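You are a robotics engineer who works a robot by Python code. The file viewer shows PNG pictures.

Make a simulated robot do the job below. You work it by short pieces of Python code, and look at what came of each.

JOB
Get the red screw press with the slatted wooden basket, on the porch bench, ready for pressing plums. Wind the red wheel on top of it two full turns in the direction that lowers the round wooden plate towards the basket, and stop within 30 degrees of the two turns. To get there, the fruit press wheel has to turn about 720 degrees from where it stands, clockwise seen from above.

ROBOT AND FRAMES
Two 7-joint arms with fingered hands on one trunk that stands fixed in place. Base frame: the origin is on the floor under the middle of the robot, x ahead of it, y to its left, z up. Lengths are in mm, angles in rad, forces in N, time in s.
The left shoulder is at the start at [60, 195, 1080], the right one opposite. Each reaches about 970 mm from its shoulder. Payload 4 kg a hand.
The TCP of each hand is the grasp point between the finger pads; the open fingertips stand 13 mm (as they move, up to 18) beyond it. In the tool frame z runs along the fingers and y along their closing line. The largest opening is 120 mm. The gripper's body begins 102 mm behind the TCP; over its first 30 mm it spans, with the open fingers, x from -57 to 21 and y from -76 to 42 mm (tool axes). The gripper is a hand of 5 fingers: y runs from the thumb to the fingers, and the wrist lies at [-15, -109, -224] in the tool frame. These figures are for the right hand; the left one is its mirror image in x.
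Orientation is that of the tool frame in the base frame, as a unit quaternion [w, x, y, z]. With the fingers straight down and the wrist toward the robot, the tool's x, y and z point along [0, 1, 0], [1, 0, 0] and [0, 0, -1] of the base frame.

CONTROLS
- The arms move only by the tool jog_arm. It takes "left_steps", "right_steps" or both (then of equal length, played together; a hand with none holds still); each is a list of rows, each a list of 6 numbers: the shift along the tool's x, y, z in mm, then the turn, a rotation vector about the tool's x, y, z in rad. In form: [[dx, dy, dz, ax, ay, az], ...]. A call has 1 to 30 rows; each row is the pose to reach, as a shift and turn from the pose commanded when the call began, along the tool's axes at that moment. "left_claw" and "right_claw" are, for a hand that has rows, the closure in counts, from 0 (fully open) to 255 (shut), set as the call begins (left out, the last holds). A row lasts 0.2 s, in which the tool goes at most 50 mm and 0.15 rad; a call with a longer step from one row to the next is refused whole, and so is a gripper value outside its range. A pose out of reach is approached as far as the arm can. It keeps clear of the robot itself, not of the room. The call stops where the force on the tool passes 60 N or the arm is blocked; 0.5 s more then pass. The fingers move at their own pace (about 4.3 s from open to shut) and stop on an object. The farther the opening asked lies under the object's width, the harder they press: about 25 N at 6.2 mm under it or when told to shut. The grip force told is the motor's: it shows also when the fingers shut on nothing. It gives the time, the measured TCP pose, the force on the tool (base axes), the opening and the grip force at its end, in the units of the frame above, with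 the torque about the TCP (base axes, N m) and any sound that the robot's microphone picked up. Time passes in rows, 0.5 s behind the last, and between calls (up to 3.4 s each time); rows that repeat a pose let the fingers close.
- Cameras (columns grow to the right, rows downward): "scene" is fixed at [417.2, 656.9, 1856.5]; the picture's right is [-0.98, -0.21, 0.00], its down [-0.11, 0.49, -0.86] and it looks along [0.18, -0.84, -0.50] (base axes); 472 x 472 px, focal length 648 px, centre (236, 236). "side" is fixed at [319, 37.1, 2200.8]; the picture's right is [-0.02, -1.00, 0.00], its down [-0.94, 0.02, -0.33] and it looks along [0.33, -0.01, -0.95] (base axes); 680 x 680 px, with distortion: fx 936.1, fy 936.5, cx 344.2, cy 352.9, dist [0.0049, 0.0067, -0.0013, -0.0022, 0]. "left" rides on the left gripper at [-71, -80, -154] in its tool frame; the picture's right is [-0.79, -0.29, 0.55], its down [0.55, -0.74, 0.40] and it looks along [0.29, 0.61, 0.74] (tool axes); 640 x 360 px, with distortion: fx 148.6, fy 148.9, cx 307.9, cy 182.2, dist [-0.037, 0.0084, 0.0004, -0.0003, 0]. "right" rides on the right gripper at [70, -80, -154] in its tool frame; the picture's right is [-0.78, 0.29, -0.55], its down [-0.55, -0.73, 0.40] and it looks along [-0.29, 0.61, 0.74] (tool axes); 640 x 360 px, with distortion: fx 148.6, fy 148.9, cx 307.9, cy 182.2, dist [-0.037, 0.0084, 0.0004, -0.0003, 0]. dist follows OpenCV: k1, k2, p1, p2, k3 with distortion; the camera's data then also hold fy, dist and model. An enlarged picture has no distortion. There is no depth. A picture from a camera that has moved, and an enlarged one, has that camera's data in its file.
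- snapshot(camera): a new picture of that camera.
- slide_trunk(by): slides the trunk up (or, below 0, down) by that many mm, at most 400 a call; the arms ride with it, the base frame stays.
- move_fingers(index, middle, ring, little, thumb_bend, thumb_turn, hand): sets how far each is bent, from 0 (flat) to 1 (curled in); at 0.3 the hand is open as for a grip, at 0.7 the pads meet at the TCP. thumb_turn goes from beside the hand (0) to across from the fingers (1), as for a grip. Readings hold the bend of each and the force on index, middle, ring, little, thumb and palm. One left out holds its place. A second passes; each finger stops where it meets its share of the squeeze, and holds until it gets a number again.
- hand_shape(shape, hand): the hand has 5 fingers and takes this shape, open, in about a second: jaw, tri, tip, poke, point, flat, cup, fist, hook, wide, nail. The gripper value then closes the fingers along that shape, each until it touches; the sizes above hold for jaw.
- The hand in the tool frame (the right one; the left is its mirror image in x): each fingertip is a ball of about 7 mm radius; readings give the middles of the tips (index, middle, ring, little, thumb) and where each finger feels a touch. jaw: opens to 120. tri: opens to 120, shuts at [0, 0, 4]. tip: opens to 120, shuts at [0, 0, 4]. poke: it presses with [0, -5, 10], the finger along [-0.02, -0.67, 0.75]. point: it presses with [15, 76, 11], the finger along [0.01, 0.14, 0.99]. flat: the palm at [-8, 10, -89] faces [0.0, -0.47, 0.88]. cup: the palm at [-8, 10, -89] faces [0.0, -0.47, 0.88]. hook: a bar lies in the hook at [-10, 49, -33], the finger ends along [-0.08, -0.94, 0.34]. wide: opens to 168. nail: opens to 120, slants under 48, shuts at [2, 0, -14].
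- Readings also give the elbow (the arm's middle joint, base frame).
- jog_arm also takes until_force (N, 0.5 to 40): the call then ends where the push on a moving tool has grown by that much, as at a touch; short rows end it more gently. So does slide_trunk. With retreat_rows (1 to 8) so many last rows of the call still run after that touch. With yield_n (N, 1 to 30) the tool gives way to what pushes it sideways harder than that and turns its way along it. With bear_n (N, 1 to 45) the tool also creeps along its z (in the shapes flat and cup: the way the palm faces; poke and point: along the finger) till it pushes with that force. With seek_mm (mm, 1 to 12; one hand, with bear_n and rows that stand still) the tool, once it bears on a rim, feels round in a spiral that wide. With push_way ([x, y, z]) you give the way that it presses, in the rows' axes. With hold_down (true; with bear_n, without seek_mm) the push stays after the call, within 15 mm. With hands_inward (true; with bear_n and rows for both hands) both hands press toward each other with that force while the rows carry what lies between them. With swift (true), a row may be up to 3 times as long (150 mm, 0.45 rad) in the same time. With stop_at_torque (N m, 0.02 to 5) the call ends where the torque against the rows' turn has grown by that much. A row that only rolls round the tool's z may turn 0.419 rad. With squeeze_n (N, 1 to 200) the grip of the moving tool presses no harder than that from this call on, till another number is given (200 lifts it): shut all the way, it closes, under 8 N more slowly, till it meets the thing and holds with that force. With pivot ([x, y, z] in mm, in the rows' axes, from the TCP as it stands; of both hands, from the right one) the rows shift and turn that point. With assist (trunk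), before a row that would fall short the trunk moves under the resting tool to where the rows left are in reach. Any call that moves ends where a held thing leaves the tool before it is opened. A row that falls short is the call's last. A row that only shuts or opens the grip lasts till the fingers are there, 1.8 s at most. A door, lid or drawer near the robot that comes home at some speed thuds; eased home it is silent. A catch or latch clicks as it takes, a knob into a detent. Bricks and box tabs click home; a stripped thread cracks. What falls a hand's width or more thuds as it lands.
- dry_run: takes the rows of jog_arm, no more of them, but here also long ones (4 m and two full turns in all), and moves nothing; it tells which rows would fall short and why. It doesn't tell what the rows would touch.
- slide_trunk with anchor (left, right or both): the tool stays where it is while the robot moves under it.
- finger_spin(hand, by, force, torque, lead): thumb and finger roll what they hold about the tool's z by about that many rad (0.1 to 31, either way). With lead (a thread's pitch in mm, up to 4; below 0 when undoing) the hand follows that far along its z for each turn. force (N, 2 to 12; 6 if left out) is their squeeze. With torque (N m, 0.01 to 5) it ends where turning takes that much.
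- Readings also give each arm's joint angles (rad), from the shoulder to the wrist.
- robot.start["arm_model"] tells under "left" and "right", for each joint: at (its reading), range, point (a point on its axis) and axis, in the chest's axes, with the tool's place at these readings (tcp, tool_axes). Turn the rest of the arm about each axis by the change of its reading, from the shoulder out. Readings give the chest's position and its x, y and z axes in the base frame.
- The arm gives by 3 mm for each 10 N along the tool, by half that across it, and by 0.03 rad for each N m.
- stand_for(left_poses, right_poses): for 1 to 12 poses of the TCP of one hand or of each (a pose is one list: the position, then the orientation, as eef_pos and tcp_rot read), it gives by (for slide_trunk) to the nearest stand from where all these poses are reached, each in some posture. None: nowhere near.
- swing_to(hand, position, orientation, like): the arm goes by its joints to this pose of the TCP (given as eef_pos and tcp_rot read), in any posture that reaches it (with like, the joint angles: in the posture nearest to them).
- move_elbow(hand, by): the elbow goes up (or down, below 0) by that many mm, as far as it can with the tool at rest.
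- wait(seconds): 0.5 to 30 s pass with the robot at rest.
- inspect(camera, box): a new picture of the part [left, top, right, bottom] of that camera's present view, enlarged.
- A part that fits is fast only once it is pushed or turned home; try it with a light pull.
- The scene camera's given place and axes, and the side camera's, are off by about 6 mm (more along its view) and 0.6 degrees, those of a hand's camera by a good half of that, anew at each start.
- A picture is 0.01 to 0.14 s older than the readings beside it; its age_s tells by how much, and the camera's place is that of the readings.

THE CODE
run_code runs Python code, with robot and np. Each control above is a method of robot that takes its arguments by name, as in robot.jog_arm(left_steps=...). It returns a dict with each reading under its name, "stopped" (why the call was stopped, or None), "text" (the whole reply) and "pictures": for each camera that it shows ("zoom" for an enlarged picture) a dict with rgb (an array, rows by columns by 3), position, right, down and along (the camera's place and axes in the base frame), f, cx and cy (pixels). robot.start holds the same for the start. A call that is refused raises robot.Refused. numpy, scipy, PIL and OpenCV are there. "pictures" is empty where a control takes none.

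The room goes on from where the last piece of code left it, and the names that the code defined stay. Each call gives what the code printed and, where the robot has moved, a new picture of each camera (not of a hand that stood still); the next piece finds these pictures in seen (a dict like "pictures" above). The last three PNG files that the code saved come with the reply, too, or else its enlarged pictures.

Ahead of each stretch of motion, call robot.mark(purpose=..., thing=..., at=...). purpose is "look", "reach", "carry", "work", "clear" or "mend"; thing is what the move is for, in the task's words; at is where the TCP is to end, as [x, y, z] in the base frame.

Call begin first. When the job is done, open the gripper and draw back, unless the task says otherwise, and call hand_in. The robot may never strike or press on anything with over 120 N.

Request:
begin()

```text
The code runs in /workdir/runs/start0.
time: 0.0
left_eef_pos: [370.0, 184.3, 1503.7]
left_tcp_rot: [0.0, 0.707, 0.707, 0.0]
left_ft_force: [-0.2, -0.3, -0.3]
left_ft_torque: [-0.02, -0.03, -0.01]
left_gripper_width: 119.6
left_grasp_force: 0.0
left_shape: jaw
left_bend: [0.3, 0.3, 0.3, 0.3, 0.3, 0.97]
left_finger forces: [0.0, 0.0, 0.0, 0.0, 0.0, 0.1]
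left_fingertips: [[-5.3, 66.3, 5.2], [11.8, 66.9, 4.6], [27.7, 67.8, -0.2], [42.4, 69.5, -18.1], [0.3, -67.2, 1.7]]
left_joint angles: [-0.721, 0.0, 0.265, 1.009, -0.757, 1.888, 0.531]
left_elbow: [78.5, 283.5, 1419.8]
right_eef_pos: [397.0, -115.3, 1464.1]
right_tcp_rot: [0.0, 0.707, 0.707, 0.001]
right_ft_force: [0.3, 0.2, 0.5]
right_ft_torque: [-0.06, 0.0, -0.02]
right_gripper_width: 119.7
right_grasp_force: 0.1
right_shape: jaw
right_bend: [0.3, 0.3, 0.3, 0.3, 0.3, 0.97]
right_finger forces: [0.1, 0.0, 0.0, 0.0, 0.1, 0.0]
right_fingertips: [[5.6, 67.3, 4.9], [-10.3, 67.5, 5.0], [-27.8, 68.1, 0.2], [-42.6, 68.3, -17.5], [0.6, -66.8, 2.4]]
right_joint angles: [-0.721, 0.021, 0.297, 1.196, -0.737, 1.752, 0.695]
right_elbow: [83.8, -282.0, 1425.9]
trunk travel left (down, up): [-502.0, 88.0]
chest position: [0.9, -0.3, 1079.0]
chest axes: [[1.0, 0.0004, -0.0007], [-0.0004, 1.0, -0.0001], [0.0007, 0.0001, 1.0]]
at 0 s; pictures: scene, right, left, side
```

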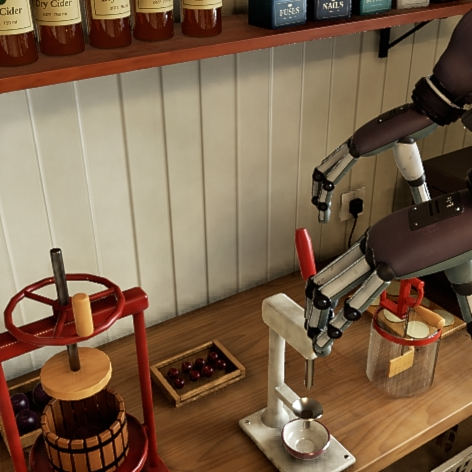

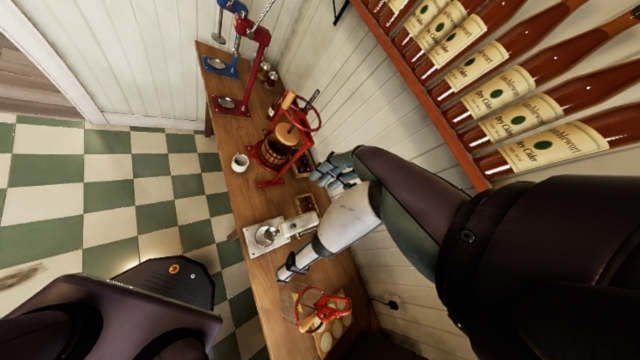

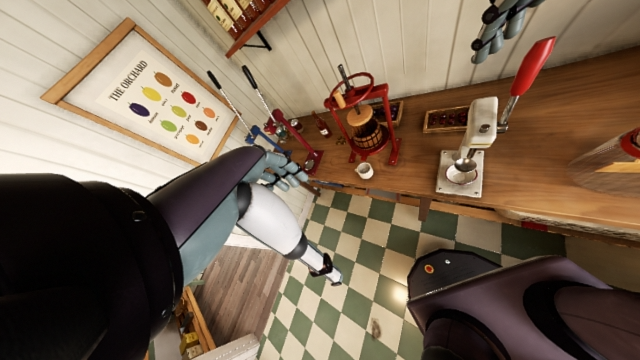

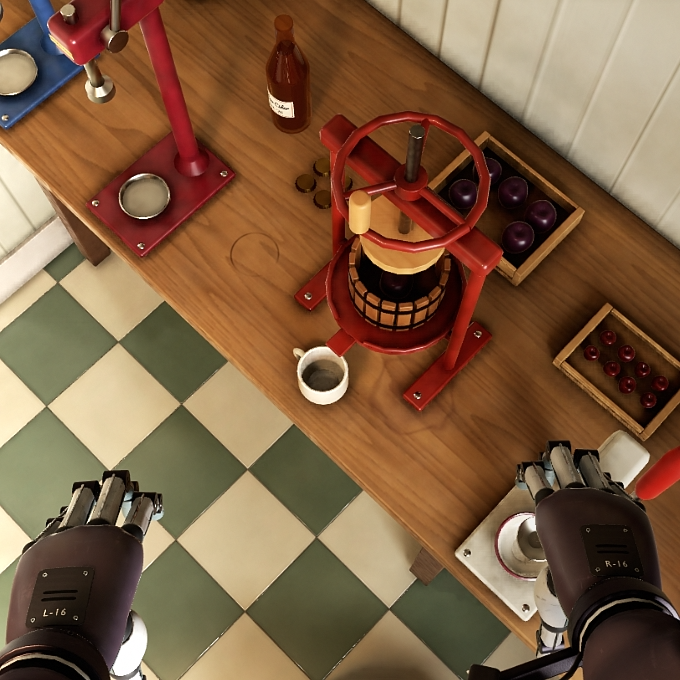

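```python
import json
from PIL import Image
print({k:(v if k not in('pictures','text','arm_model') else '...') for k,v in robot.start.items()})
print(robot.start['arm_model'])
for k,p in robot.start['pictures'].items():
    print(k,{a:b for a,b in p.items() if a!='rgb'})
z1=robot.inspect(camera='side',box=[310,90,510,290])
z2=robot.inspect(camera='scene',box=[0,230,170,400])
for n,z in(('z1',z1),('z2',z2)):
    p=z['pictures']['zoom']; print({a:b for a,b in p.items() if a!='rgb'},p['rgb'].shape)
    Image.fromarray(p['rgb']).save(n+'.png')
```

```text
{'stopped': None, 'text': '...', 'time': 0.0, 'left_eef_pos': [370.0, 184.3, 1503.7], 'left_tcp_rot': [0.0, 0.707, 0.707, 0.0], 'left_ft_force': [-0.2, -0.3, -0.3], 'left_ft_torque': [-0.02, -0.03, -0.01], 'left_gripper_width': 119.6, 'left_grasp_force': 0.0, 'left_shape': 'jaw', 'left_bend': [0.3, 0.3, 0.3, 0.3, 0.3, 0.97], 'left_finger forces': [0.0, 0.0, 0.0, 0.0, 0.0, 0.1], 'left_fingertips': [[-5.3, 66.3, 5.2], [11.8, 66.9, 4.6], [27.7, 67.8, -0.2], [42.4, 69.5, -18.1], [0.3, -67.2, 1.7]], 'left_joint angles': [-0.721, 0.0, 0.265, 1.009, -0.757, 1.888, 0.531], 'left_elbow': [78.5, 283.5, 1419.8], 'right_eef_pos': [397.0, -115.3, 1464.1], 'right_tcp_rot': [0.0, 0.707, 0.707, 0.001], 'right_ft_force': [0.3, 0.2, 0.5], 'right_ft_torque': [-0.06, 0.0, -0.02], 'right_gripper_width': 119.7, 'right_grasp_force': 0.1, 'right_shape': 'jaw', 'right_bend': [0.3, 0.3, 0.3, 0.3, 0.3, 0.97], 'right_finger forces': [0.1, 0.0, 0.0, 0.0, 0.1, 0.0], 'right_fingertips': [[5.6, 67.3, 4.9], [-10.3, 67.5, 5.0], [-27.8, 68.1, 0.2], [-42.6, 68.3, -17.5], [0.6, -66.8, 2.4]], 'right_joint angles': [-0.721, 0.021, 0.297, 1.196, -0.737, 1.752, 0.695], 'right_elbow': [83.8, -282.0, 1425.9], 'trunk travel left (down, up)': [-502.0, 88.0], 'chest position':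 [0.9, -0.3, 1079.0], 'chest axes': [[1.0, 0.0004, -0.0007], [-0.0004, 1.0, -0.0001], [0.0007, 0.0001, 1.0]], 'pictures': '...', 'arm_model': '...'}
{'left': {'at': [-0.72117, 0.00035, 0.26581, 1.00793, -0.75817, 1.88897, 0.53006], 'range': [[-2.25147, 2.25147], [-1.46608, 2.05949], [-2.56563, 2.56563], [0.03491, 2.56563], [-2.86234, 2.86234], [-2.00713, 2.00713], [-3.00197, 3.00197]], 'point': [[59.4, 137.5, -155.8], [59.3, 194.5, 0.3], [59.2, 230.7, 99.6], [79.9, 285.7, 342.1], [121.6, 258.0, 450.4], [259.8, 198.4, 648.9], [301.9, 198.4, 593.1]], 'axis': [[-0.0006, 0.3428, 0.9394], [0.6604, 0.7055, -0.257], [0.0003, -0.3425, -0.9395], [0.8345, 0.5178, -0.1885], [-0.4659, 0.4802, -0.7432], [0.4035, 0.8628, 0.3046], [-0.6022, -0.0002, 0.7984]], 'slides': [False, False, False, False, False, False, False], 'tcp': [368.5, 183.5, 425.3], 'tool_axes': [[-0.0001, 1.0, 0.0001], [1.0, 0.0001, 0.0005], [0.0005, 0.0001, -1.0]]}, 'right': {'at': [-0.72047, 0.02112, 0.29653, 1.19607, -0.73618, 1.75231, 0.69377], 'range': [[-2.25147, 2.25147], [-1.46608, 2.05949], [-2.56563, 2.56563], [0.03491, 2.56563], [-2.86234, 2.86234], [-2.00713, 2.00713], [-3.00197, 3.00197]], 'point': [[59.4, -137.8, -155.8], [59.3, -194.8, 0.3], [60.9, -229.6, 100.1], [84.4, -280.6, 343.1], [133.7, -232.1, 440.3], [285.8, -130.7, 609.6], [328.0, -130.7, 553.7]], 'axis': [[0.0006, 0.343, -0.9393], [-0.6599, 0.7059, 0.2573], [0.0152, -0.3299, 0.9439], [-0.8506, 0.492, 0.1857], [0.4947, 0.629, 0.5997], [-0.5106, 0.7688, -0.3851], [0.6024, 0.0003, -0.7982]], 'slides': [False, False, False, False, False, False, False], 'tcp': [394.6, -115.7, 386.0], 'tool_axes': [[-0.0002, 1.0, 0.0002], [1.0, 0.0002, 0.0007], [0.0007, 0.0002, -1.0]]}}
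scene {'position': array([ 417.2,  656.9, 1856.5]), 'right': array([-0.9776, -0.2105,  0.    ]), 'down': array([-0.1062,  0.4933, -0.8634]), 'along': array([ 0.1817, -0.844 , -0.5046]), 'f': 648.4, 'cx': 236.0, 'cy': 236.0, 'age_s': 0.121}
right {'position': array([ 316.4,  -44.8, 1617.6]), 'right': array([ 0.2915, -0.7839,  0.5482]), 'down': array([-0.7343, -0.5506, -0.397 ]), 'along': array([ 0.613 , -0.2869, -0.7361]), 'f': 148.6, 'cx': 307.9, 'cy': 182.2, 'fy': 148.9, 'dist': array([-0.037 ,  0.0084,  0.0004, -0.0003,  0.    ]), 'model': 'radial', 'age_s': 0.044}
left {'position': array([ 290.4,  114.2, 1657.5]), 'right': array([-0.291 , -0.7853, -0.5465]), 'down': array([-0.7351,  0.5491, -0.3978]), 'along': array([ 0.6125,  0.2859, -0.737 ]), 'f': 148.6, 'cx': 307.9, 'cy': 182.2, 'fy': 148.9, 'dist': array([-0.037 ,  0.0084,  0.0004, -0.0003,  0.    ]), 'model': 'radial', 'age_s': 0.02}
side {'position': array([ 319. ,   37.1, 2200.8]), 'right': array([-0.0199, -0.9998,  0.    ]), 'down': array([-0.945 ,  0.0189, -0.3267]), 'along': array([ 0.3266, -0.0065, -0.9451]), 'f': 936.1, 'cx': 344.2, 'cy': 352.9, 'fy': 936.5, 'dist': array([ 0.0049,  0.0067, -0.0013, -0.0022,  0.    ]), 'model': 'radial', 'age_s': 0.118}
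{'position': array([ 319. ,   37.1, 2200.8]), 'right': array([-0.0199, -0.9998,  0.    ]), 'down': array([-0.945 ,  0.0189, -0.3267]), 'along': array([ 0.3266, -0.0065, -0.9451]), 'f': 3180.3, 'cx': 116.0, 'cy': 892.6, 'age_s': 0.118} (680, 680, 3)
{'position': array([ 417.2,  656.9, 1856.5]), 'right': array([-0.9776, -0.2105,  0.    ]), 'down': array([-0.1062,  0.4933, -0.8634]), 'along': array([ 0.1817, -0.844 , -0.5046]), 'f': 1800.3, 'cx': 655.2, 'cy': 16.7, 'age_s': 0.121} (472, 472, 3)
at 0 s; pictures: z1.png, z2.png
```

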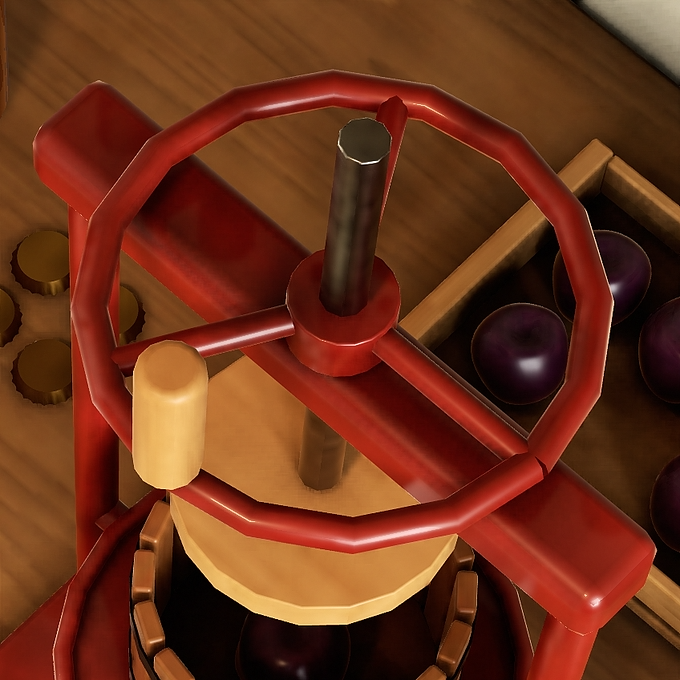

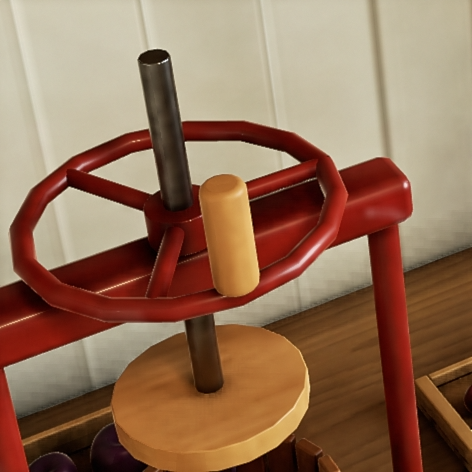

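```python
import cv2
from scipy.spatial.transform import Rotation as Rot
from scipy.optimize import least_squares
def ray(p,u,v):
    if 'dist' in p:
        K=np.array([[p['f'],0,p['cx']],[0,p['fy'],p['cy']],[0,0,1]])
        x,y=cv2.undistortPoints(np.array([[[u,v]]],float),K,np.array(p['dist']))[0,0]
    else:
        x,y=(u-p['cx'])/p['f'],(v-p['cy'])/p['f']
    d=np.array(p['right'])*x+np.array(p['down'])*y+np.array(p['along'])
    return np.array(p['position']),d/np.linalg.norm(d)
def tri(*rs):
    A=np.zeros((3,3));b=np.zeros(3)
    for o,d in rs:
        M=np.eye(3)-np.outer(d,d);A+=M;b+=M@o
    X=np.linalg.solve(A,b)
    return X,[round(float(np.linalg.norm(np.cross(X-o,d))),1) for o,d in rs]
def proj(p,X):
    q=np.atleast_2d(X)-p['position']
    x,y,z=q@p['right'],q@p['down'],q@p['along']
    x=x/z;y=y/z
    if 'dist' in p:
        k1,k2,p1,p2,k3=p['dist'];r2=x*x+y*y;s=1+k1*r2+k2*r2*r2+k3*r2**3
        x,y=x*s+2*p1*x*y+p2*(r2+2*x*x),y*s+p1*(r2+2*y*y)+2*p2*x*y
    return np.c_[p['cx']+p['f']*x,p['cy']+p.get('fy',p['f'])*y]
def atz(p,u,v,z):
    o,d=ray(p,u,v);return o+d*(z-o[2])/d[2]
A=z1['pictures']['zoom'];B=z2['pictures']['zoom']
np.set_printoptions(precision=3,suppress=True)
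print('screw top',tri(ray(A,364,141),ray(B,154,57)))
print('handle top',tri(ray(A,170,366),ray(B,223,185)))
print('handle bottom',tri(ray(A,166,463),ray(B,237,283)))
print('hub top',tri(ray(A,344,296),ray(B,176,203)))
print('plate/screw',tri(ray(A,320,472),ray(B,209,386)))
print('beam end',tri(ray(A,594,603),ray(B,408,185)))
a=robot.inspect(camera='left',box=[300,50,420,170])['pictures']['zoom']
b=robot.inspect(camera='right',box=[230,75,350,195])['pictures']['zoom']
Image.fromarray(a['rgb']).save('a.png');Image.fromarray(b['rgb']).save('b.png')
```

```text
screw top (array([ 831.562,  -47.178, 1381.882]), [4.2, 4.2])
handle top (array([ 772.896,   11.321, 1352.79 ]), [4.9, 4.9])
handle bottom (array([ 772.003,   11.824, 1293.074]), [3.9, 3.9])
hub top (array([ 832.452,  -47.362, 1290.289]), [3.7, 3.7])
plate/screw (array([ 831.805,  -47.289, 1163.095]), [4.8, 4.8])
beam end (array([ 733.196, -125.242, 1262.954]), [5.1, 5.1])
at 0 s; pictures: a.png, b.png
```

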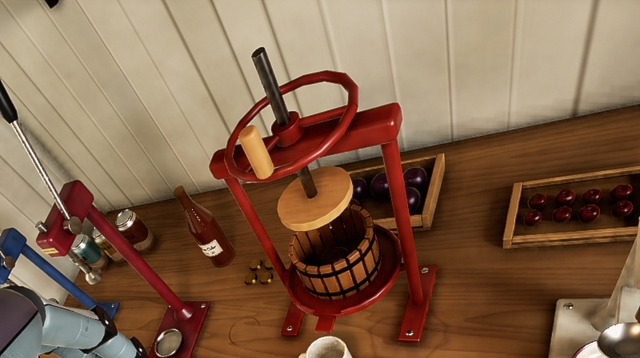

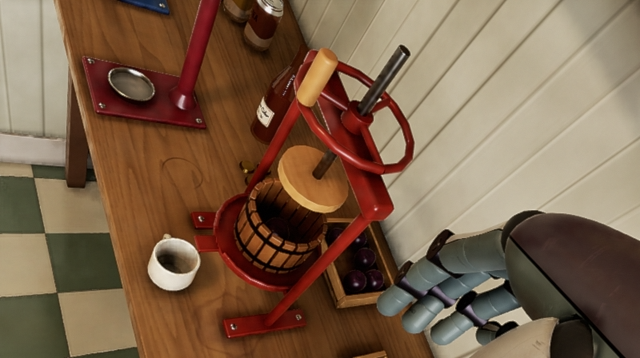

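```python
print({k:v for k,v in a.items() if k!='rgb'});print({k:v for k,v in b.items() if k!='rgb'})
obs={'screw top':[(A,364,141),(B,154,57),(a,258,52),(b,404,51)],
'handle top':[(A,170,366),(B,223,185),(a,248,131),(b,328,55)],
'handle bot':[(A,166,463),(B,237,283),(a,265,172),(b,306,100)],
'hub':[(A,344,296),(B,176,203),(a,284,121),(b,364,110)],
'plate':[(A,320,472),(B,209,386),(a,312,194),(b,318,175)]}
for k,v in obs.items():
    rs=[ray(*x) for x in v]
    print(k,tri(*rs),'hands',tri(*rs[2:]),'side+hands',tri(rs[0],*rs[2:]))
S=robot.start['pictures']
for n in S: Image.fromarray(S[n]['rgb']).resize((S[n]['rgb'].shape[1]*2,S[n]['rgb'].shape[0]*2),Image.LANCZOS).save('s_'+n+'.png') if n!='side' else None
```

```text
{'position': array([ 290.4,  114.2, 1657.5]), 'right': array([-0.291, -0.785, -0.546]), 'down': array([-0.735,  0.549, -0.398]), 'along': array([ 0.613,  0.286, -0.737]), 'f': 426.3, 'cx': 164.3, 'cy': 393.3, 'age_s': 0.02}
{'position': array([ 316.4,  -44.8, 1617.6]), 'right': array([ 0.291, -0.784,  0.548]), 'down': array([-0.734, -0.551, -0.397]), 'along': array([ 0.613, -0.287, -0.736]), 'f': 434.0, 'cx': 373.7, 'cy': 320.5, 'age_s': 0.044}
screw top (array([ 826.609,  -41.811, 1398.135]), [3.4, 13.1, 5.1, 8.0]) hands (array([ 842.378,  -44.346, 1397.876]), [1.7, 1.7]) side+hands (array([ 822.998,  -42.642, 1405.853]), [2.3, 4.0, 2.7])
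handle top (array([ 769.741,   15.422, 1367.543]), [3.3, 12.5, 4.1, 7.2]) hands (array([ 776.584,   14.645, 1370.041]), [1.6, 1.6]) side+hands (array([ 767.475,   14.097, 1374.783]), [1.9, 2.7, 1.9])
handle bot (array([ 770.15 ,   15.554, 1309.065]), [3.4, 12.8, 5.7, 9.0]) hands (array([ 792.911,   13.882, 1301.459]), [1.8, 1.8]) side+hands (array([ 766.09 ,   14.135, 1318.613]), [2.7, 5.1, 4.3])
hub (array([ 828.072,  -41.765, 1310.069]), [4.3, 14.5, 4.9, 11.3]) hands (array([ 849.744,  -45.478, 1305.721]), [3.5, 3.5]) side+hands (array([ 820.961,  -42.476, 1322.12 ]), [2.8, 5.7, 5.1])
plate (array([ 828.886,  -41.645, 1184.23 ]), [4.3, 15.3, 5.7, 11.2]) hands (array([ 853.517,  -45.558, 1173.821]), [2.9, 2.9]) side+hands (array([ 822.005,  -42.29 , 1198.9  ]), [3.1, 5.7, 4.9])
at 0 s; pictures: s_scene.png, s_right.png, s_left.png
```

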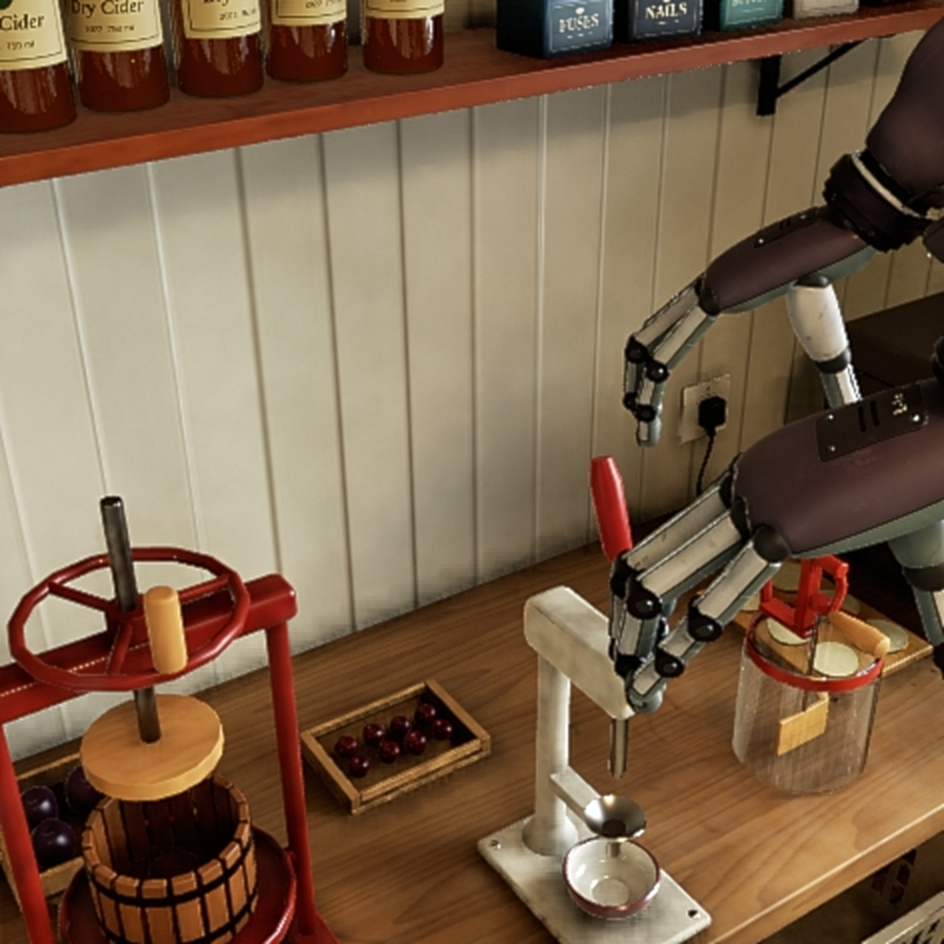

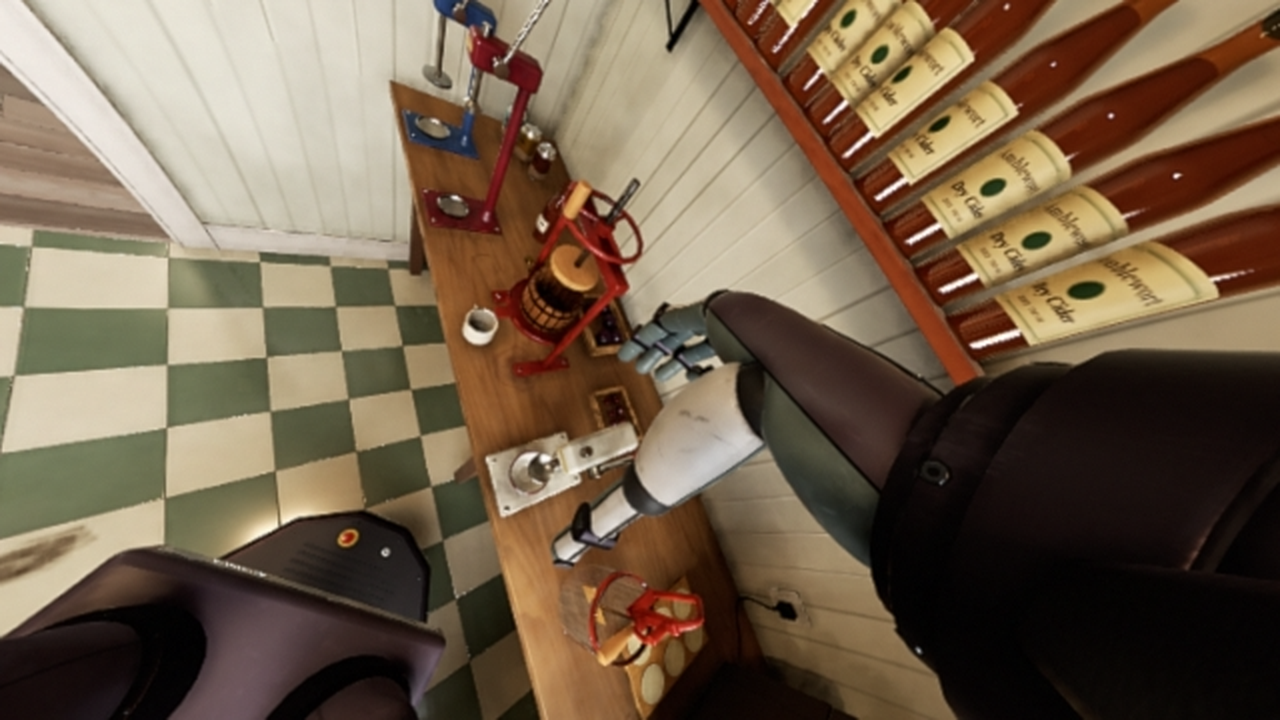

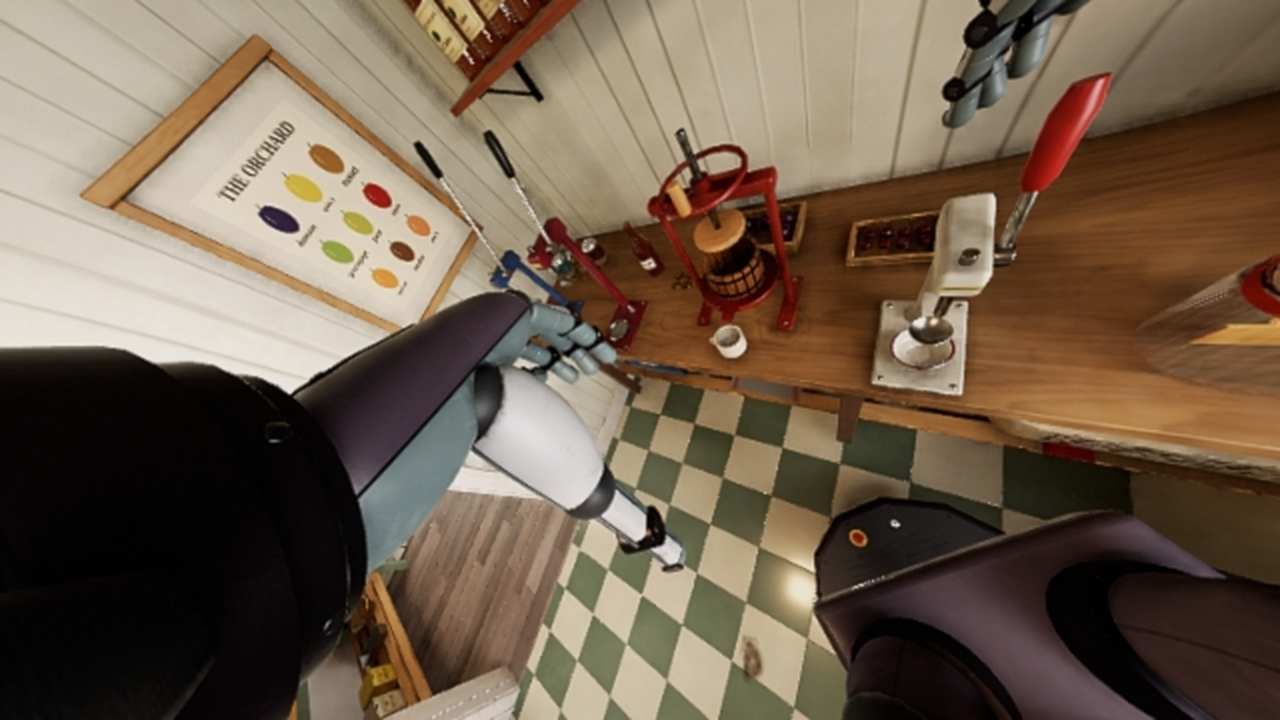

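```python
Z={}
def zoom(name,cam,box,save=True):
    p=robot.inspect(camera=cam,box=box)['pictures']['zoom'];p['cam']=cam;Z[name]=p
    if save: Image.fromarray(p['rgb']).save(name+'.png')
    return p
def sheet(names,fn,scale=1):
    ims=[Image.fromarray(Z[n]['rgb']) for n in names]
    W=max(i.width for i in ims);H=sum(i.height for i in ims)
    s=Image.new('RGB',(W,H));y=0
    for i in ims: s.paste(i,(0,y));y+=i.height
    s.resize((W*scale,H*scale),Image.LANCZOS).save(fn)
zoom('sd_pit','side',[440,400,680,640])
zoom('sc_pit','scene',[200,210,462,472])
zoom('l_pit','left',[400,90,540,210],False)
zoom('r_pit','right',[225,185,335,270],False)
sheet(['l_pit','r_pit'],'h.png')
```

```text
at 0 s; pictures: sd_pit.png, sc_pit.png, h.png
```

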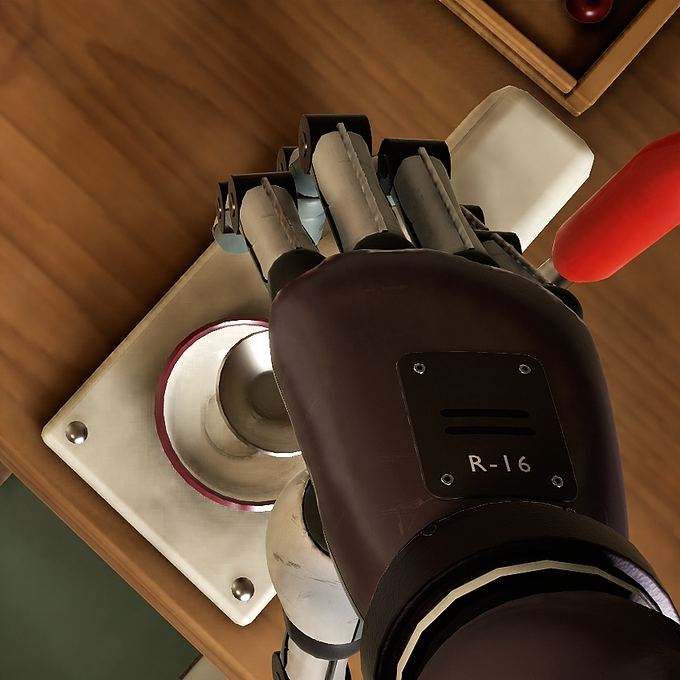

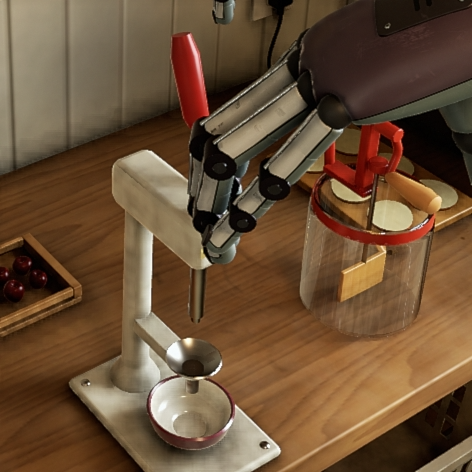

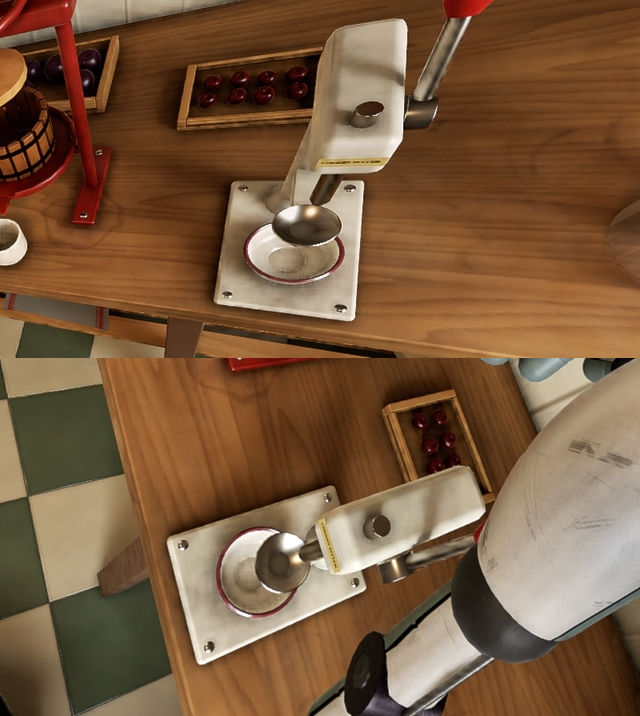

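```python
from PIL import ImageDraw
def Rq(q): return Rot.from_quat([q[1],q[2],q[3],q[0]]).as_matrix()
def tips(r,h): return np.array(r[h+'_eef_pos'])+np.array(r[h+'_fingertips'])@Rq(r[h+'_tcp_rot']).T
def draw(p,pts,col=(0,255,0),r=3,im=None):
    im=im or Image.fromarray(p['rgb']);d=ImageDraw.Draw(im)
    for u,v in proj(p,pts): d.ellipse([u-r,v-r,u+r,v+r],outline=col)
    return im
T0=np.r_[tips(robot.start,'left'),tips(robot.start,'right')]
p=zoom('sc_h','scene',[280,160,472,360]);draw(p,T0).resize((944,944),Image.LANCZOS).save('sc_h.png')
p=zoom('sd_b','side',[280,200,680,600])
p=zoom('l_rh','left',[440,0,570,100],False);p['rgb']=np.array(draw(p,T0))
p=zoom('l_own','left',[230,140,370,300],False);p['rgb']=np.array(draw(p,T0))
p=zoom('r_own','right',[250,140,390,300],False);p['rgb']=np.array(draw(p,T0))
sheet(['l_rh','l_own','r_own'],'h.png')
```

```text
at 0 s; pictures: sc_h.png, sd_b.png, h.png
```

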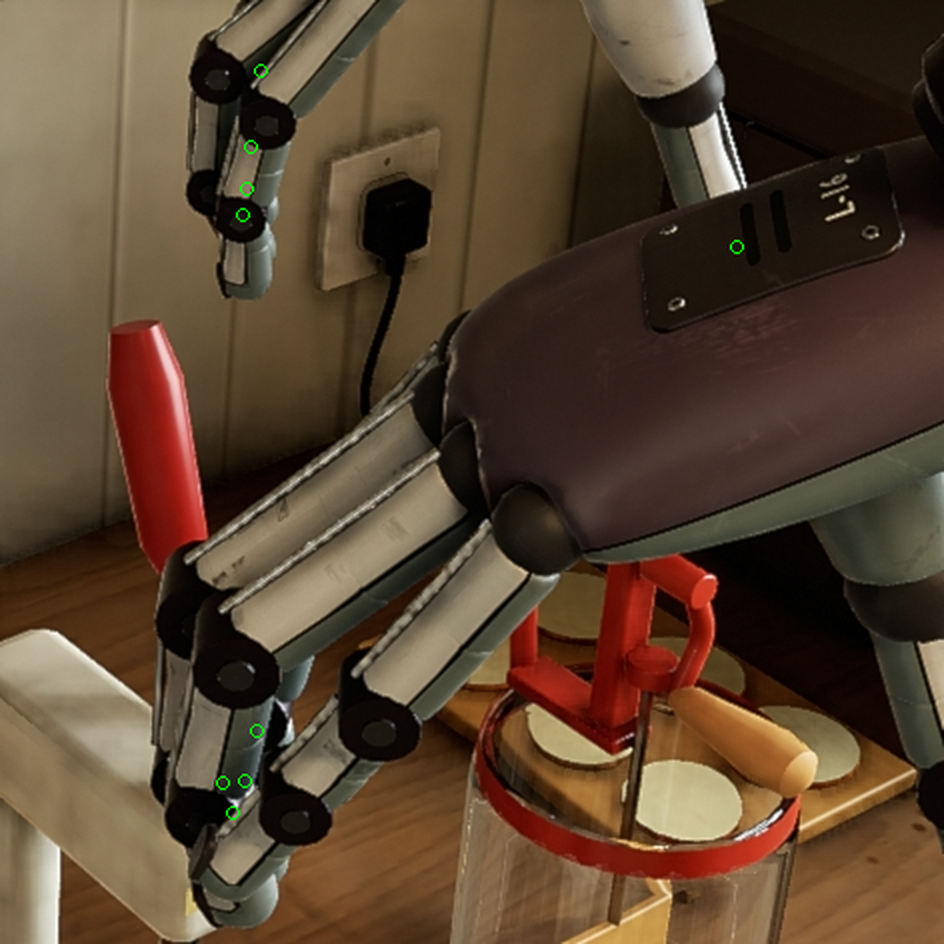

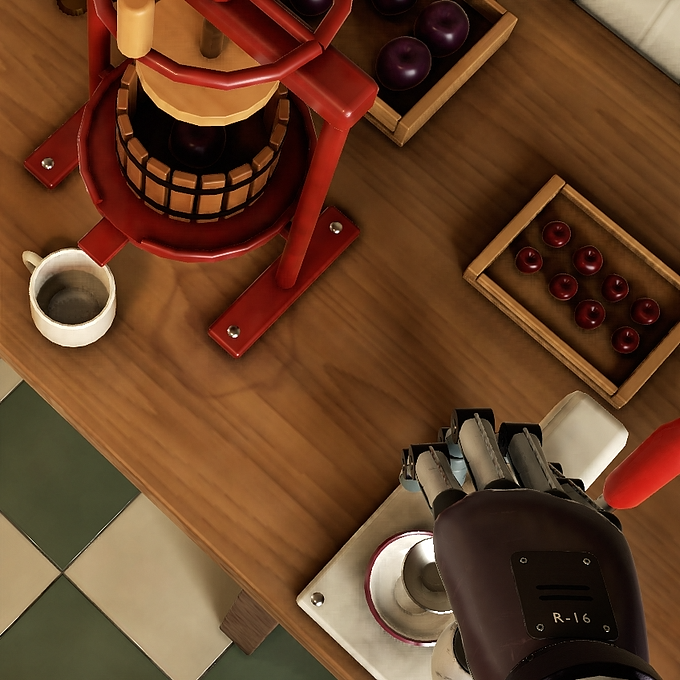

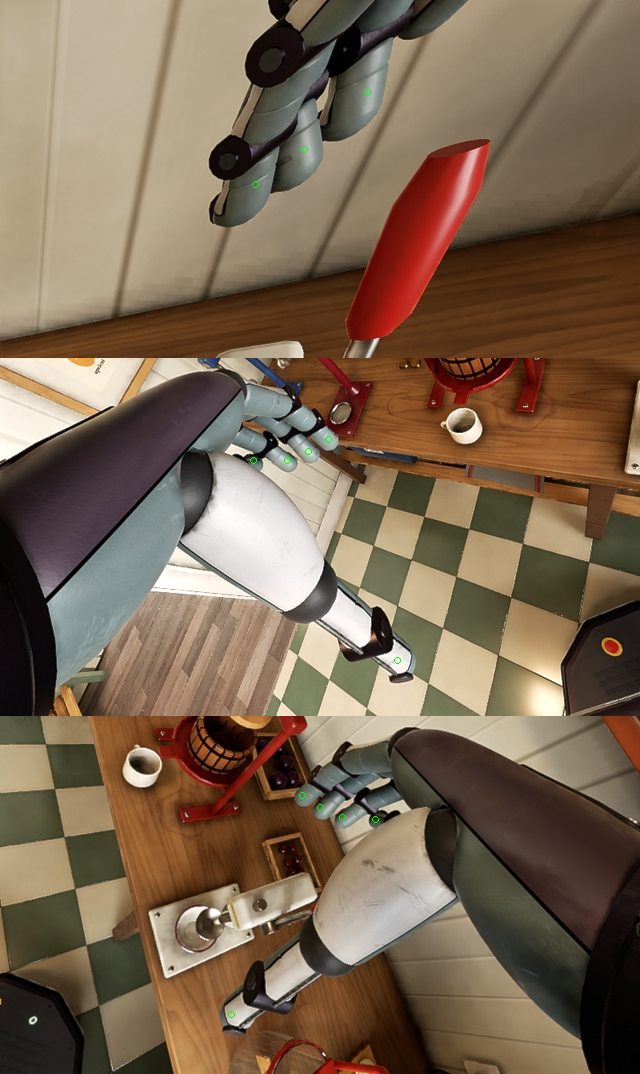

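```python
A['cam']='side';B['cam']='scene';a['cam']='left';b['cam']='right'
for n in S: S[n]['cam']=n
O=dict(obs)
O['pb1']=[(Z['sd_pit'],77,433),(Z['l_pit'],227,295),(Z['r_pit'],183,545-358)]
O['pb2']=[(Z['sd_pit'],242,590),(Z['l_pit'],341,308),(Z['r_pit'],209,647-358),(Z['sc_pit'],265,445)]
O['pb3']=[(Z['l_pit'],243,188),(Z['r_pit'],327,497-358),(Z['sc_pit'],86,383)]
O['pb4']=[(Z['l_pit'],351,188),(Z['r_pit'],358,585-358)]
O['f1']=[(Z['sd_b'],48,164),(a,290,329),(b,201,219)]
O['f2']=[(Z['sd_b'],234,332),(a,410,333),(b,233,326),(Z['l_pit'],84,215)]
O['f3']=[(Z['sd_b'],336,228),(a,425,270),(b,298,317),(Z['l_pit'],99,153)]
O['ram']=[(Z['l_pit'],369,108),(Z['r_pit'],378,525-358)]
O['lever']=[(Z['l_rh'],459,148),(Z['sc_h'],136/2,327/2)]
O['cr1']=[(Z['sd_b'],463,275),(Z['l_pit'],178,123),(Z['r_pit'],383,406-358),(S['scene'],353/2,798/2)]
O['cr2']=[(Z['sd_b'],556,174),(Z['l_pit'],188,65),(Z['r_pit'],454,389-358),(S['scene'],301/2,733/2)]
K=[(Z['sc_h'],247/2,274/2,T0[5],2),(Z['l_rh'],238,203,T0[5],2),(Z['l_rh'],291,167,T0[6],2),(Z['l_rh'],352,112,T0[7],2),
   (Z['l_own'],331,443-358,T0[0],1.5),(Z['l_own'],311,455-358,T0[1],1.5),(Z['l_own'],290,464-358,T0[2],1.5),
   (Z['r_own'],302,797-716,T0[5],1.5),(Z['r_own'],320,810-716,T0[6],1.5),(Z['r_own'],342,821-716,T0[7],1.5),
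   (Z['sd_pit'],236,232,T0[5],2.5)]
cams=['side','scene','left','right'];sig={'side':(5,.008),'scene':(5,.008),'left':(2.7,.0045),'right':(2.7,.0045)}
def corr(p,c):
    # c: camera-frame shift and turn
    M=np.c_[p['right'],p['down'],p['along']];q=dict(p)
    q['position']=p['position']+M@c[:3];M2=M@Rot.from_rotvec(c[3:]).as_matrix()
    q['right'],q['down'],q['along']=M2.T;return q
def BA(O,K):
    names=list(O);X0=np.array([tri(*[ray(*x) for x in O[n]])[0] for n in names])
    def res(x):
        C=dict(zip(cams,x[:24].reshape(4,6)));X=dict(zip(names,x[24:].reshape(-1,3)));r=[]
        for c in cams: r+=list(C[c][:3]/(sig[c][0]*np.array([1,1,1.5])))+list(C[c][3:]/sig[c][1])
        for n in names:
            for p,u,v in O[n]:
                d=np.linalg.norm(X[n]-p['position']);s=max(1.0,(1.5 if n in('handle bot','hub','plate') else .7)*p['f']/d)*(2 if n=='handle bot' else 1)
                r+=list((proj(corr(p,C[p['cam']]),X[n])[0]-[u,v])/s)
        for p,u,v,P,s in K:
            d=np.linalg.norm(P-p['position']);r+=list((proj(corr(p,C[p['cam']]),P)[0]-[u,v])/(s*p['f']/d))
        for g in(['pb1','pb2','pb3','pb4'],['f1','f2','f3'],['cr1','cr2']):
            r+=[(X[n][2]-X[g[0]][2])/.5 for n in g[1:]]
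        for m,n in(('screw top','hub'),('screw top','plate'),('handle top','handle bot')): r+=list((X[m][:2]-X[n][:2])/.5)
        return np.array(r)
    s=least_squares(res,np.r_[np.zeros(24),X0.ravel()],x_scale='jac',loss='soft_l1',f_scale=2)
    cov=np.linalg.inv(s.jac.T@s.jac);sd=np.sqrt(np.diag(cov))
    C=dict(zip(cams,s.x[:24].reshape(4,6)));X=dict(zip(names,s.x[24:].reshape(-1,3)))
    print('rms',np.sqrt(np.mean(s.fun**2)),np.abs(s.fun).max())
    for c in cams: print(c,C[c][:3],np.degrees(C[c][3:]))
    for i,n in enumerate(names): print(n,X[n].round(1),sd[24+3*i:27+3*i].round(1))
    return C,X
CC,X=BA(O,K)
cp=lambda p:corr(p,CC[p['cam']])
print('radius',np.linalg.norm(X['handle top'][:2]-X['screw top'][:2]))
# shelf front lower edge: planes from scene and right
def plane(p,uv1,uv2):
    o,d1=ray(cp(p),*uv1);_,d2=ray(cp(p),*uv2);n=np.cross(d1,d2);return n/np.linalg.norm(n),o
n1,o1=plane(S['scene'],(0,186/2),(900/2,40/2))
for uv in((700/2,5/2),(860/2,235/2),(950/2,380/2)):
    o,d=ray(cp(S['right']),*uv);print('shelf',o+d*((o1-o)@n1)/(d@n1))
for uv in((458/2,115/2),(578/2,3/2)):
    o,d=ray(cp(S['left']),*uv);print('shelf L',o+d*((o1-o)@n1)/(d@n1))
```

```text
rms 0.5839467968215367 1.915363046910386
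side [ 2.024  0.224 -2.772] [ 0.136 -0.219 -0.26 ]
scene [-1.201 -6.657  2.31 ] [ 0.769 -0.077  0.688]
left [-1.972 -1.184 -3.014] [ 0.208  0.289 -0.057]
right [ 0.78  -1.941 -3.272] [-0.129 -0.285 -0.032]
screw top [ 823.   -41.9 1409. ] [3.3 1.4 2.1]
handle top [ 766.2   14.6 1379. ] [2.9 1.2 2.1]
handle bot [ 766.3   14.6 1321.3] [2.9 1.3 3. ]
hub [ 823.1  -41.8 1323. ] [3.3 1.5 2.6]
plate [ 823.1  -41.8 1200. ] [3.4 1.5 3.5]
pb1 [ 475.9 -130.6  920.8] [2.  2.1 5.7]
pb2 [ 402.3 -204.1  920.8] [1.8 2.6 5.7]
pb3 [ 597.3 -251.6  920.8] [2.7 3.1 5.8]
pb4 [ 523.9 -328.3  920.7] [2.5 3.7 5.8]
f1 [852.7  83.2 923.2] [5.  2.  6.9]
f2 [697.7 -72.5 923.2] [3.6 2.1 6.9]
f3 [ 789.5 -164.   923.2] [4.3 2.7 6.9]
ram [ 476.6 -203.9 1224.5] [1.9 2.7 4.2]
lever [ 513.8 -292.7 1338. ] [2.1 3.6 3.1]
cr1 [ 740.4 -266.   938.6] [3.8 3.3 6.5]
cr2 [ 829.8 -353.4  938.6] [4.5 4.1 6.5]
radius 80.16415693101054
shelf [1231.836   55.843 1574.85 ]
shelf [ 796.835 -327.33  1579.724]
shelf [ 645.591 -486.489 1575.938]
shelf L [1476.634  313.309 1580.946]
shelf L [1103.831  -45.696 1578.654]
at 0 s; pictures: none, as the robot has not moved
```

```python
R0=np.array([[0,1,0],[1,0,0],[0,0,-1.]]).T
def Rtool(yaw,tilt,roll=0):
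    return (Rot.from_euler('z',yaw,degrees=True)*Rot.from_euler('x',roll,degrees=True)*Rot.from_euler('y',-tilt,degrees=True)).as_matrix()@R0
def quat(R):
    q=Rot.from_matrix(R).as_quat();return [float(q[3]),float(q[0]),float(q[1]),float(q[2])]
Cw=np.array([823.,-41.8])
def circ(th,z,r=80): return np.array([Cw[0]+r*np.cos(np.radians(th)),Cw[1]+r*np.sin(np.radians(th)),z])
for name,off,z in(('pinch',np.zeros(3),1365),('finger',np.array([6,37,10.]),1359)):
  for tilt in(0,20,24,27,30,35,40):
    R=Rtool(6,tilt)
    poses=[list(map(float,circ(t,z)-R@off))+quat(R) for t in(11,101,191,281)]
    r=robot.stand_for(right_poses=poses)
    print(name,tilt,r['text'][:200])
Rr=Rq(robot.start['right_tcp_rot']);Pr=np.array(robot.start['right_eef_pos'])
for n,u1,u2 in(('PIP',(134,62),(270,60)),('DIP',(120,109.5),(229,161))):
    P,e=tri(ray(cp(Z['sc_h']),*u1),ray(cp(Z['l_rh']),*u2));print(n,(P-Pr)@Rr,e)
p=zoom('sc_rh','scene',[300,70,472,242]);Image.fromarray(p['rgb']).resize((944,944),Image.LANCZOS).save('sc_rh.png')
```

```text
pinch 0 by: None
pinch 20 by: None
pinch 24 by: None
pinch 27 by: None
pinch 30 by: None
pinch 35 by: None
pinch 40 by: None
finger 0 by: None
finger 20 by: None
finger 24 by: None
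finger 27 by: None
finger 30 by: None
finger 35 by: None
finger 40 by: None
PIP [ 16.978  64.506 -46.473] [0.3, 0.3]
DIP [ 13.567  70.388 -15.358] [0.7, 0.7]
at 0 s; pictures: scene, side, sc_rh.png
```

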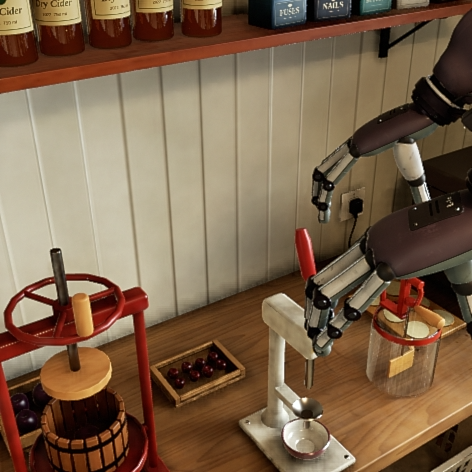

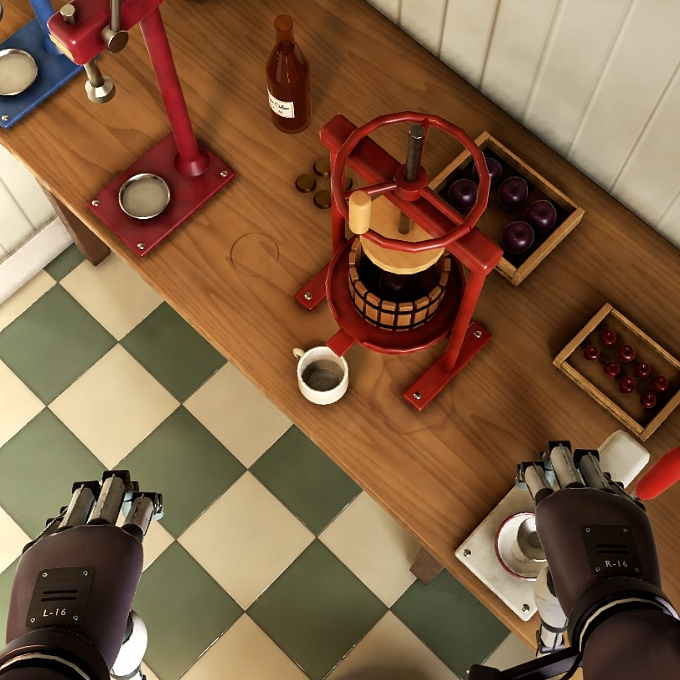

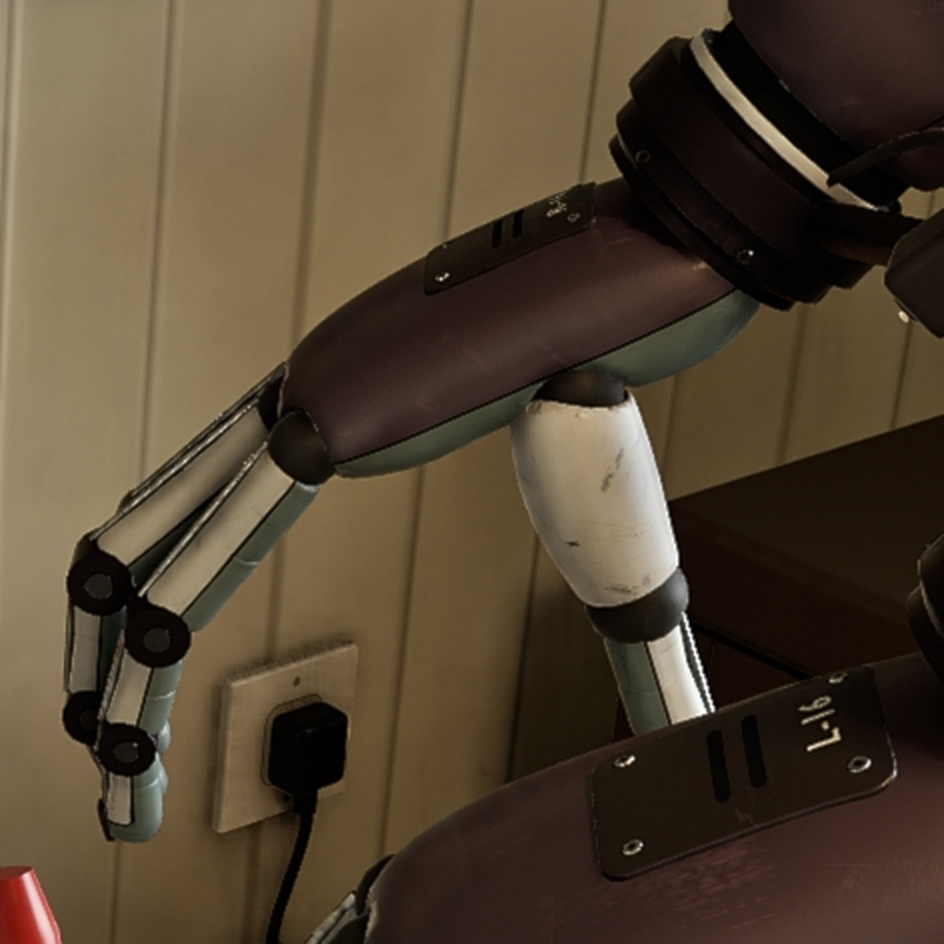

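```python
AM=robot.start['arm_model']
def fk(h,q,chest=np.array([0.9,-0.3,1079.])):
    m=AM[h];R=np.eye(3);t=np.zeros(3);pts=[]
    for i in range(7):
        p=np.array(m['point'][i]);ax=np.array(m['axis'][i]);ax/=np.linalg.norm(ax)
        pts.append(R@p+t+chest)
        Ri=Rot.from_rotvec(ax*(q[i]-m['at'][i])).as_matrix()
        t=t+R@(p-Ri@p);R=R@Ri
    return R@np.array(m['tcp'])+t+chest,R@np.array(m['tool_axes']).T,np.array(pts)
for e in(0.035,0.1,0.2,0.3,0.4,0.5,0.6,0.8):
    q=list(AM['right']['at']);q[3]=e;_,_,pts=fk('right',q);print(e,np.linalg.norm(pts[5]-pts[1]).round(1))
def row(P0,R0_,P,R): return list(map(float,np.r_[R0_.T@(P-P0),Rot.from_matrix(R0_.T@R).as_rotvec()]))
off=np.array([6,37,10.])
for tilt in(30,40,45,50,55,60):
    R=Rtool(6,tilt)
    P=circ(11,1359)-R@off
    W=P+R@[-15,-109,-224]
    print(tilt,'wrist dist now',np.linalg.norm(W-[60,-195,1079]).round(),'up',np.linalg.norm(W-[60,-195,1167]).round(),robot.stand_for(right_poses=[list(map(float,P))+quat(R)])['text'])
    print('   ',robot.dry_run(right_steps=[row(Pr,Rr,circ(t,1359)-R@off,R) for t in(191,101,11)])['text'])
```

```text
0.035 710.9
0.1 714.0
0.2 717.3
0.3 718.7
0.4 718.4
0.5 716.3
0.6 712.4
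0.8 699.4
30 wrist dist now 738.0 up 693.0 by: None
    right hand would fall short: row 3 (row 3: the arm is stretched; short by 26.0 mm and 0.0 rad; the last pose is in reach with the trunk moved by 50.0 mm; with assist the robot looks for a place from which the rows are in reach)
right fingertips at the last pose, as now bent (base frame): [[923.0, -24.0, 1378.0], [925.0, -41.0, 1378.0], [925.0, -58.0, 1383.0], [919.0, -74.0, 1399.0], [807.0, -43.0, 1314.0]]
40 wrist dist now 698.0 up 657.0 by: None
    every row is in reach
right fingertips at the last pose, as now bent (base frame): [[920.0, -25.0, 1382.0], [921.0, -42.0, 1382.0], [921.0, -59.0, 1387.0], [912.0, -75.0, 1401.0], [816.0, -42.0, 1298.0]]
45 wrist dist now 681.0 up 641.0 by: 0.0
    every row is in reach
right fingertips at the last pose, as now bent (base frame): [[918.0, -25.0, 1384.0], [919.0, -42.0, 1384.0], [918.0, -59.0, 1388.0], [908.0, -75.0, 1401.0], [822.0, -41.0, 1291.0]]
50 wrist dist now 666.0 up 628.0 by: 0.0
    every row is in reach
right fingertips at the last pose, as now bent (base frame): [[915.0, -25.0, 1385.0], [917.0, -42.0, 1385.0], [916.0, -59.0, 1389.0], [904.0, -76.0, 1402.0], [828.0, -41.0, 1285.0]]
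55 wrist dist now 652.0 up 618.0 by: 0.0
    every row is in reach
right fingertips at the last pose, as now bent (base frame): [[913.0, -25.0, 1386.0], [915.0, -42.0, 1386.0], [913.0, -60.0, 1390.0], [901.0, -76.0, 1401.0], [835.0, -40.0, 1278.0]]
60 wrist dist now 642.0 up 610.0 by: 0.0
    every row is in reach
right fingertips at the last pose, as now bent (base frame): [[911.0, -26.0, 1388.0], [912.0, -42.0, 1388.0], [910.0, -60.0, 1391.0], [897.0, -76.0, 1401.0], [842.0, -39.0, 1273.0]]
at 0 s; pictures: scene, side
```

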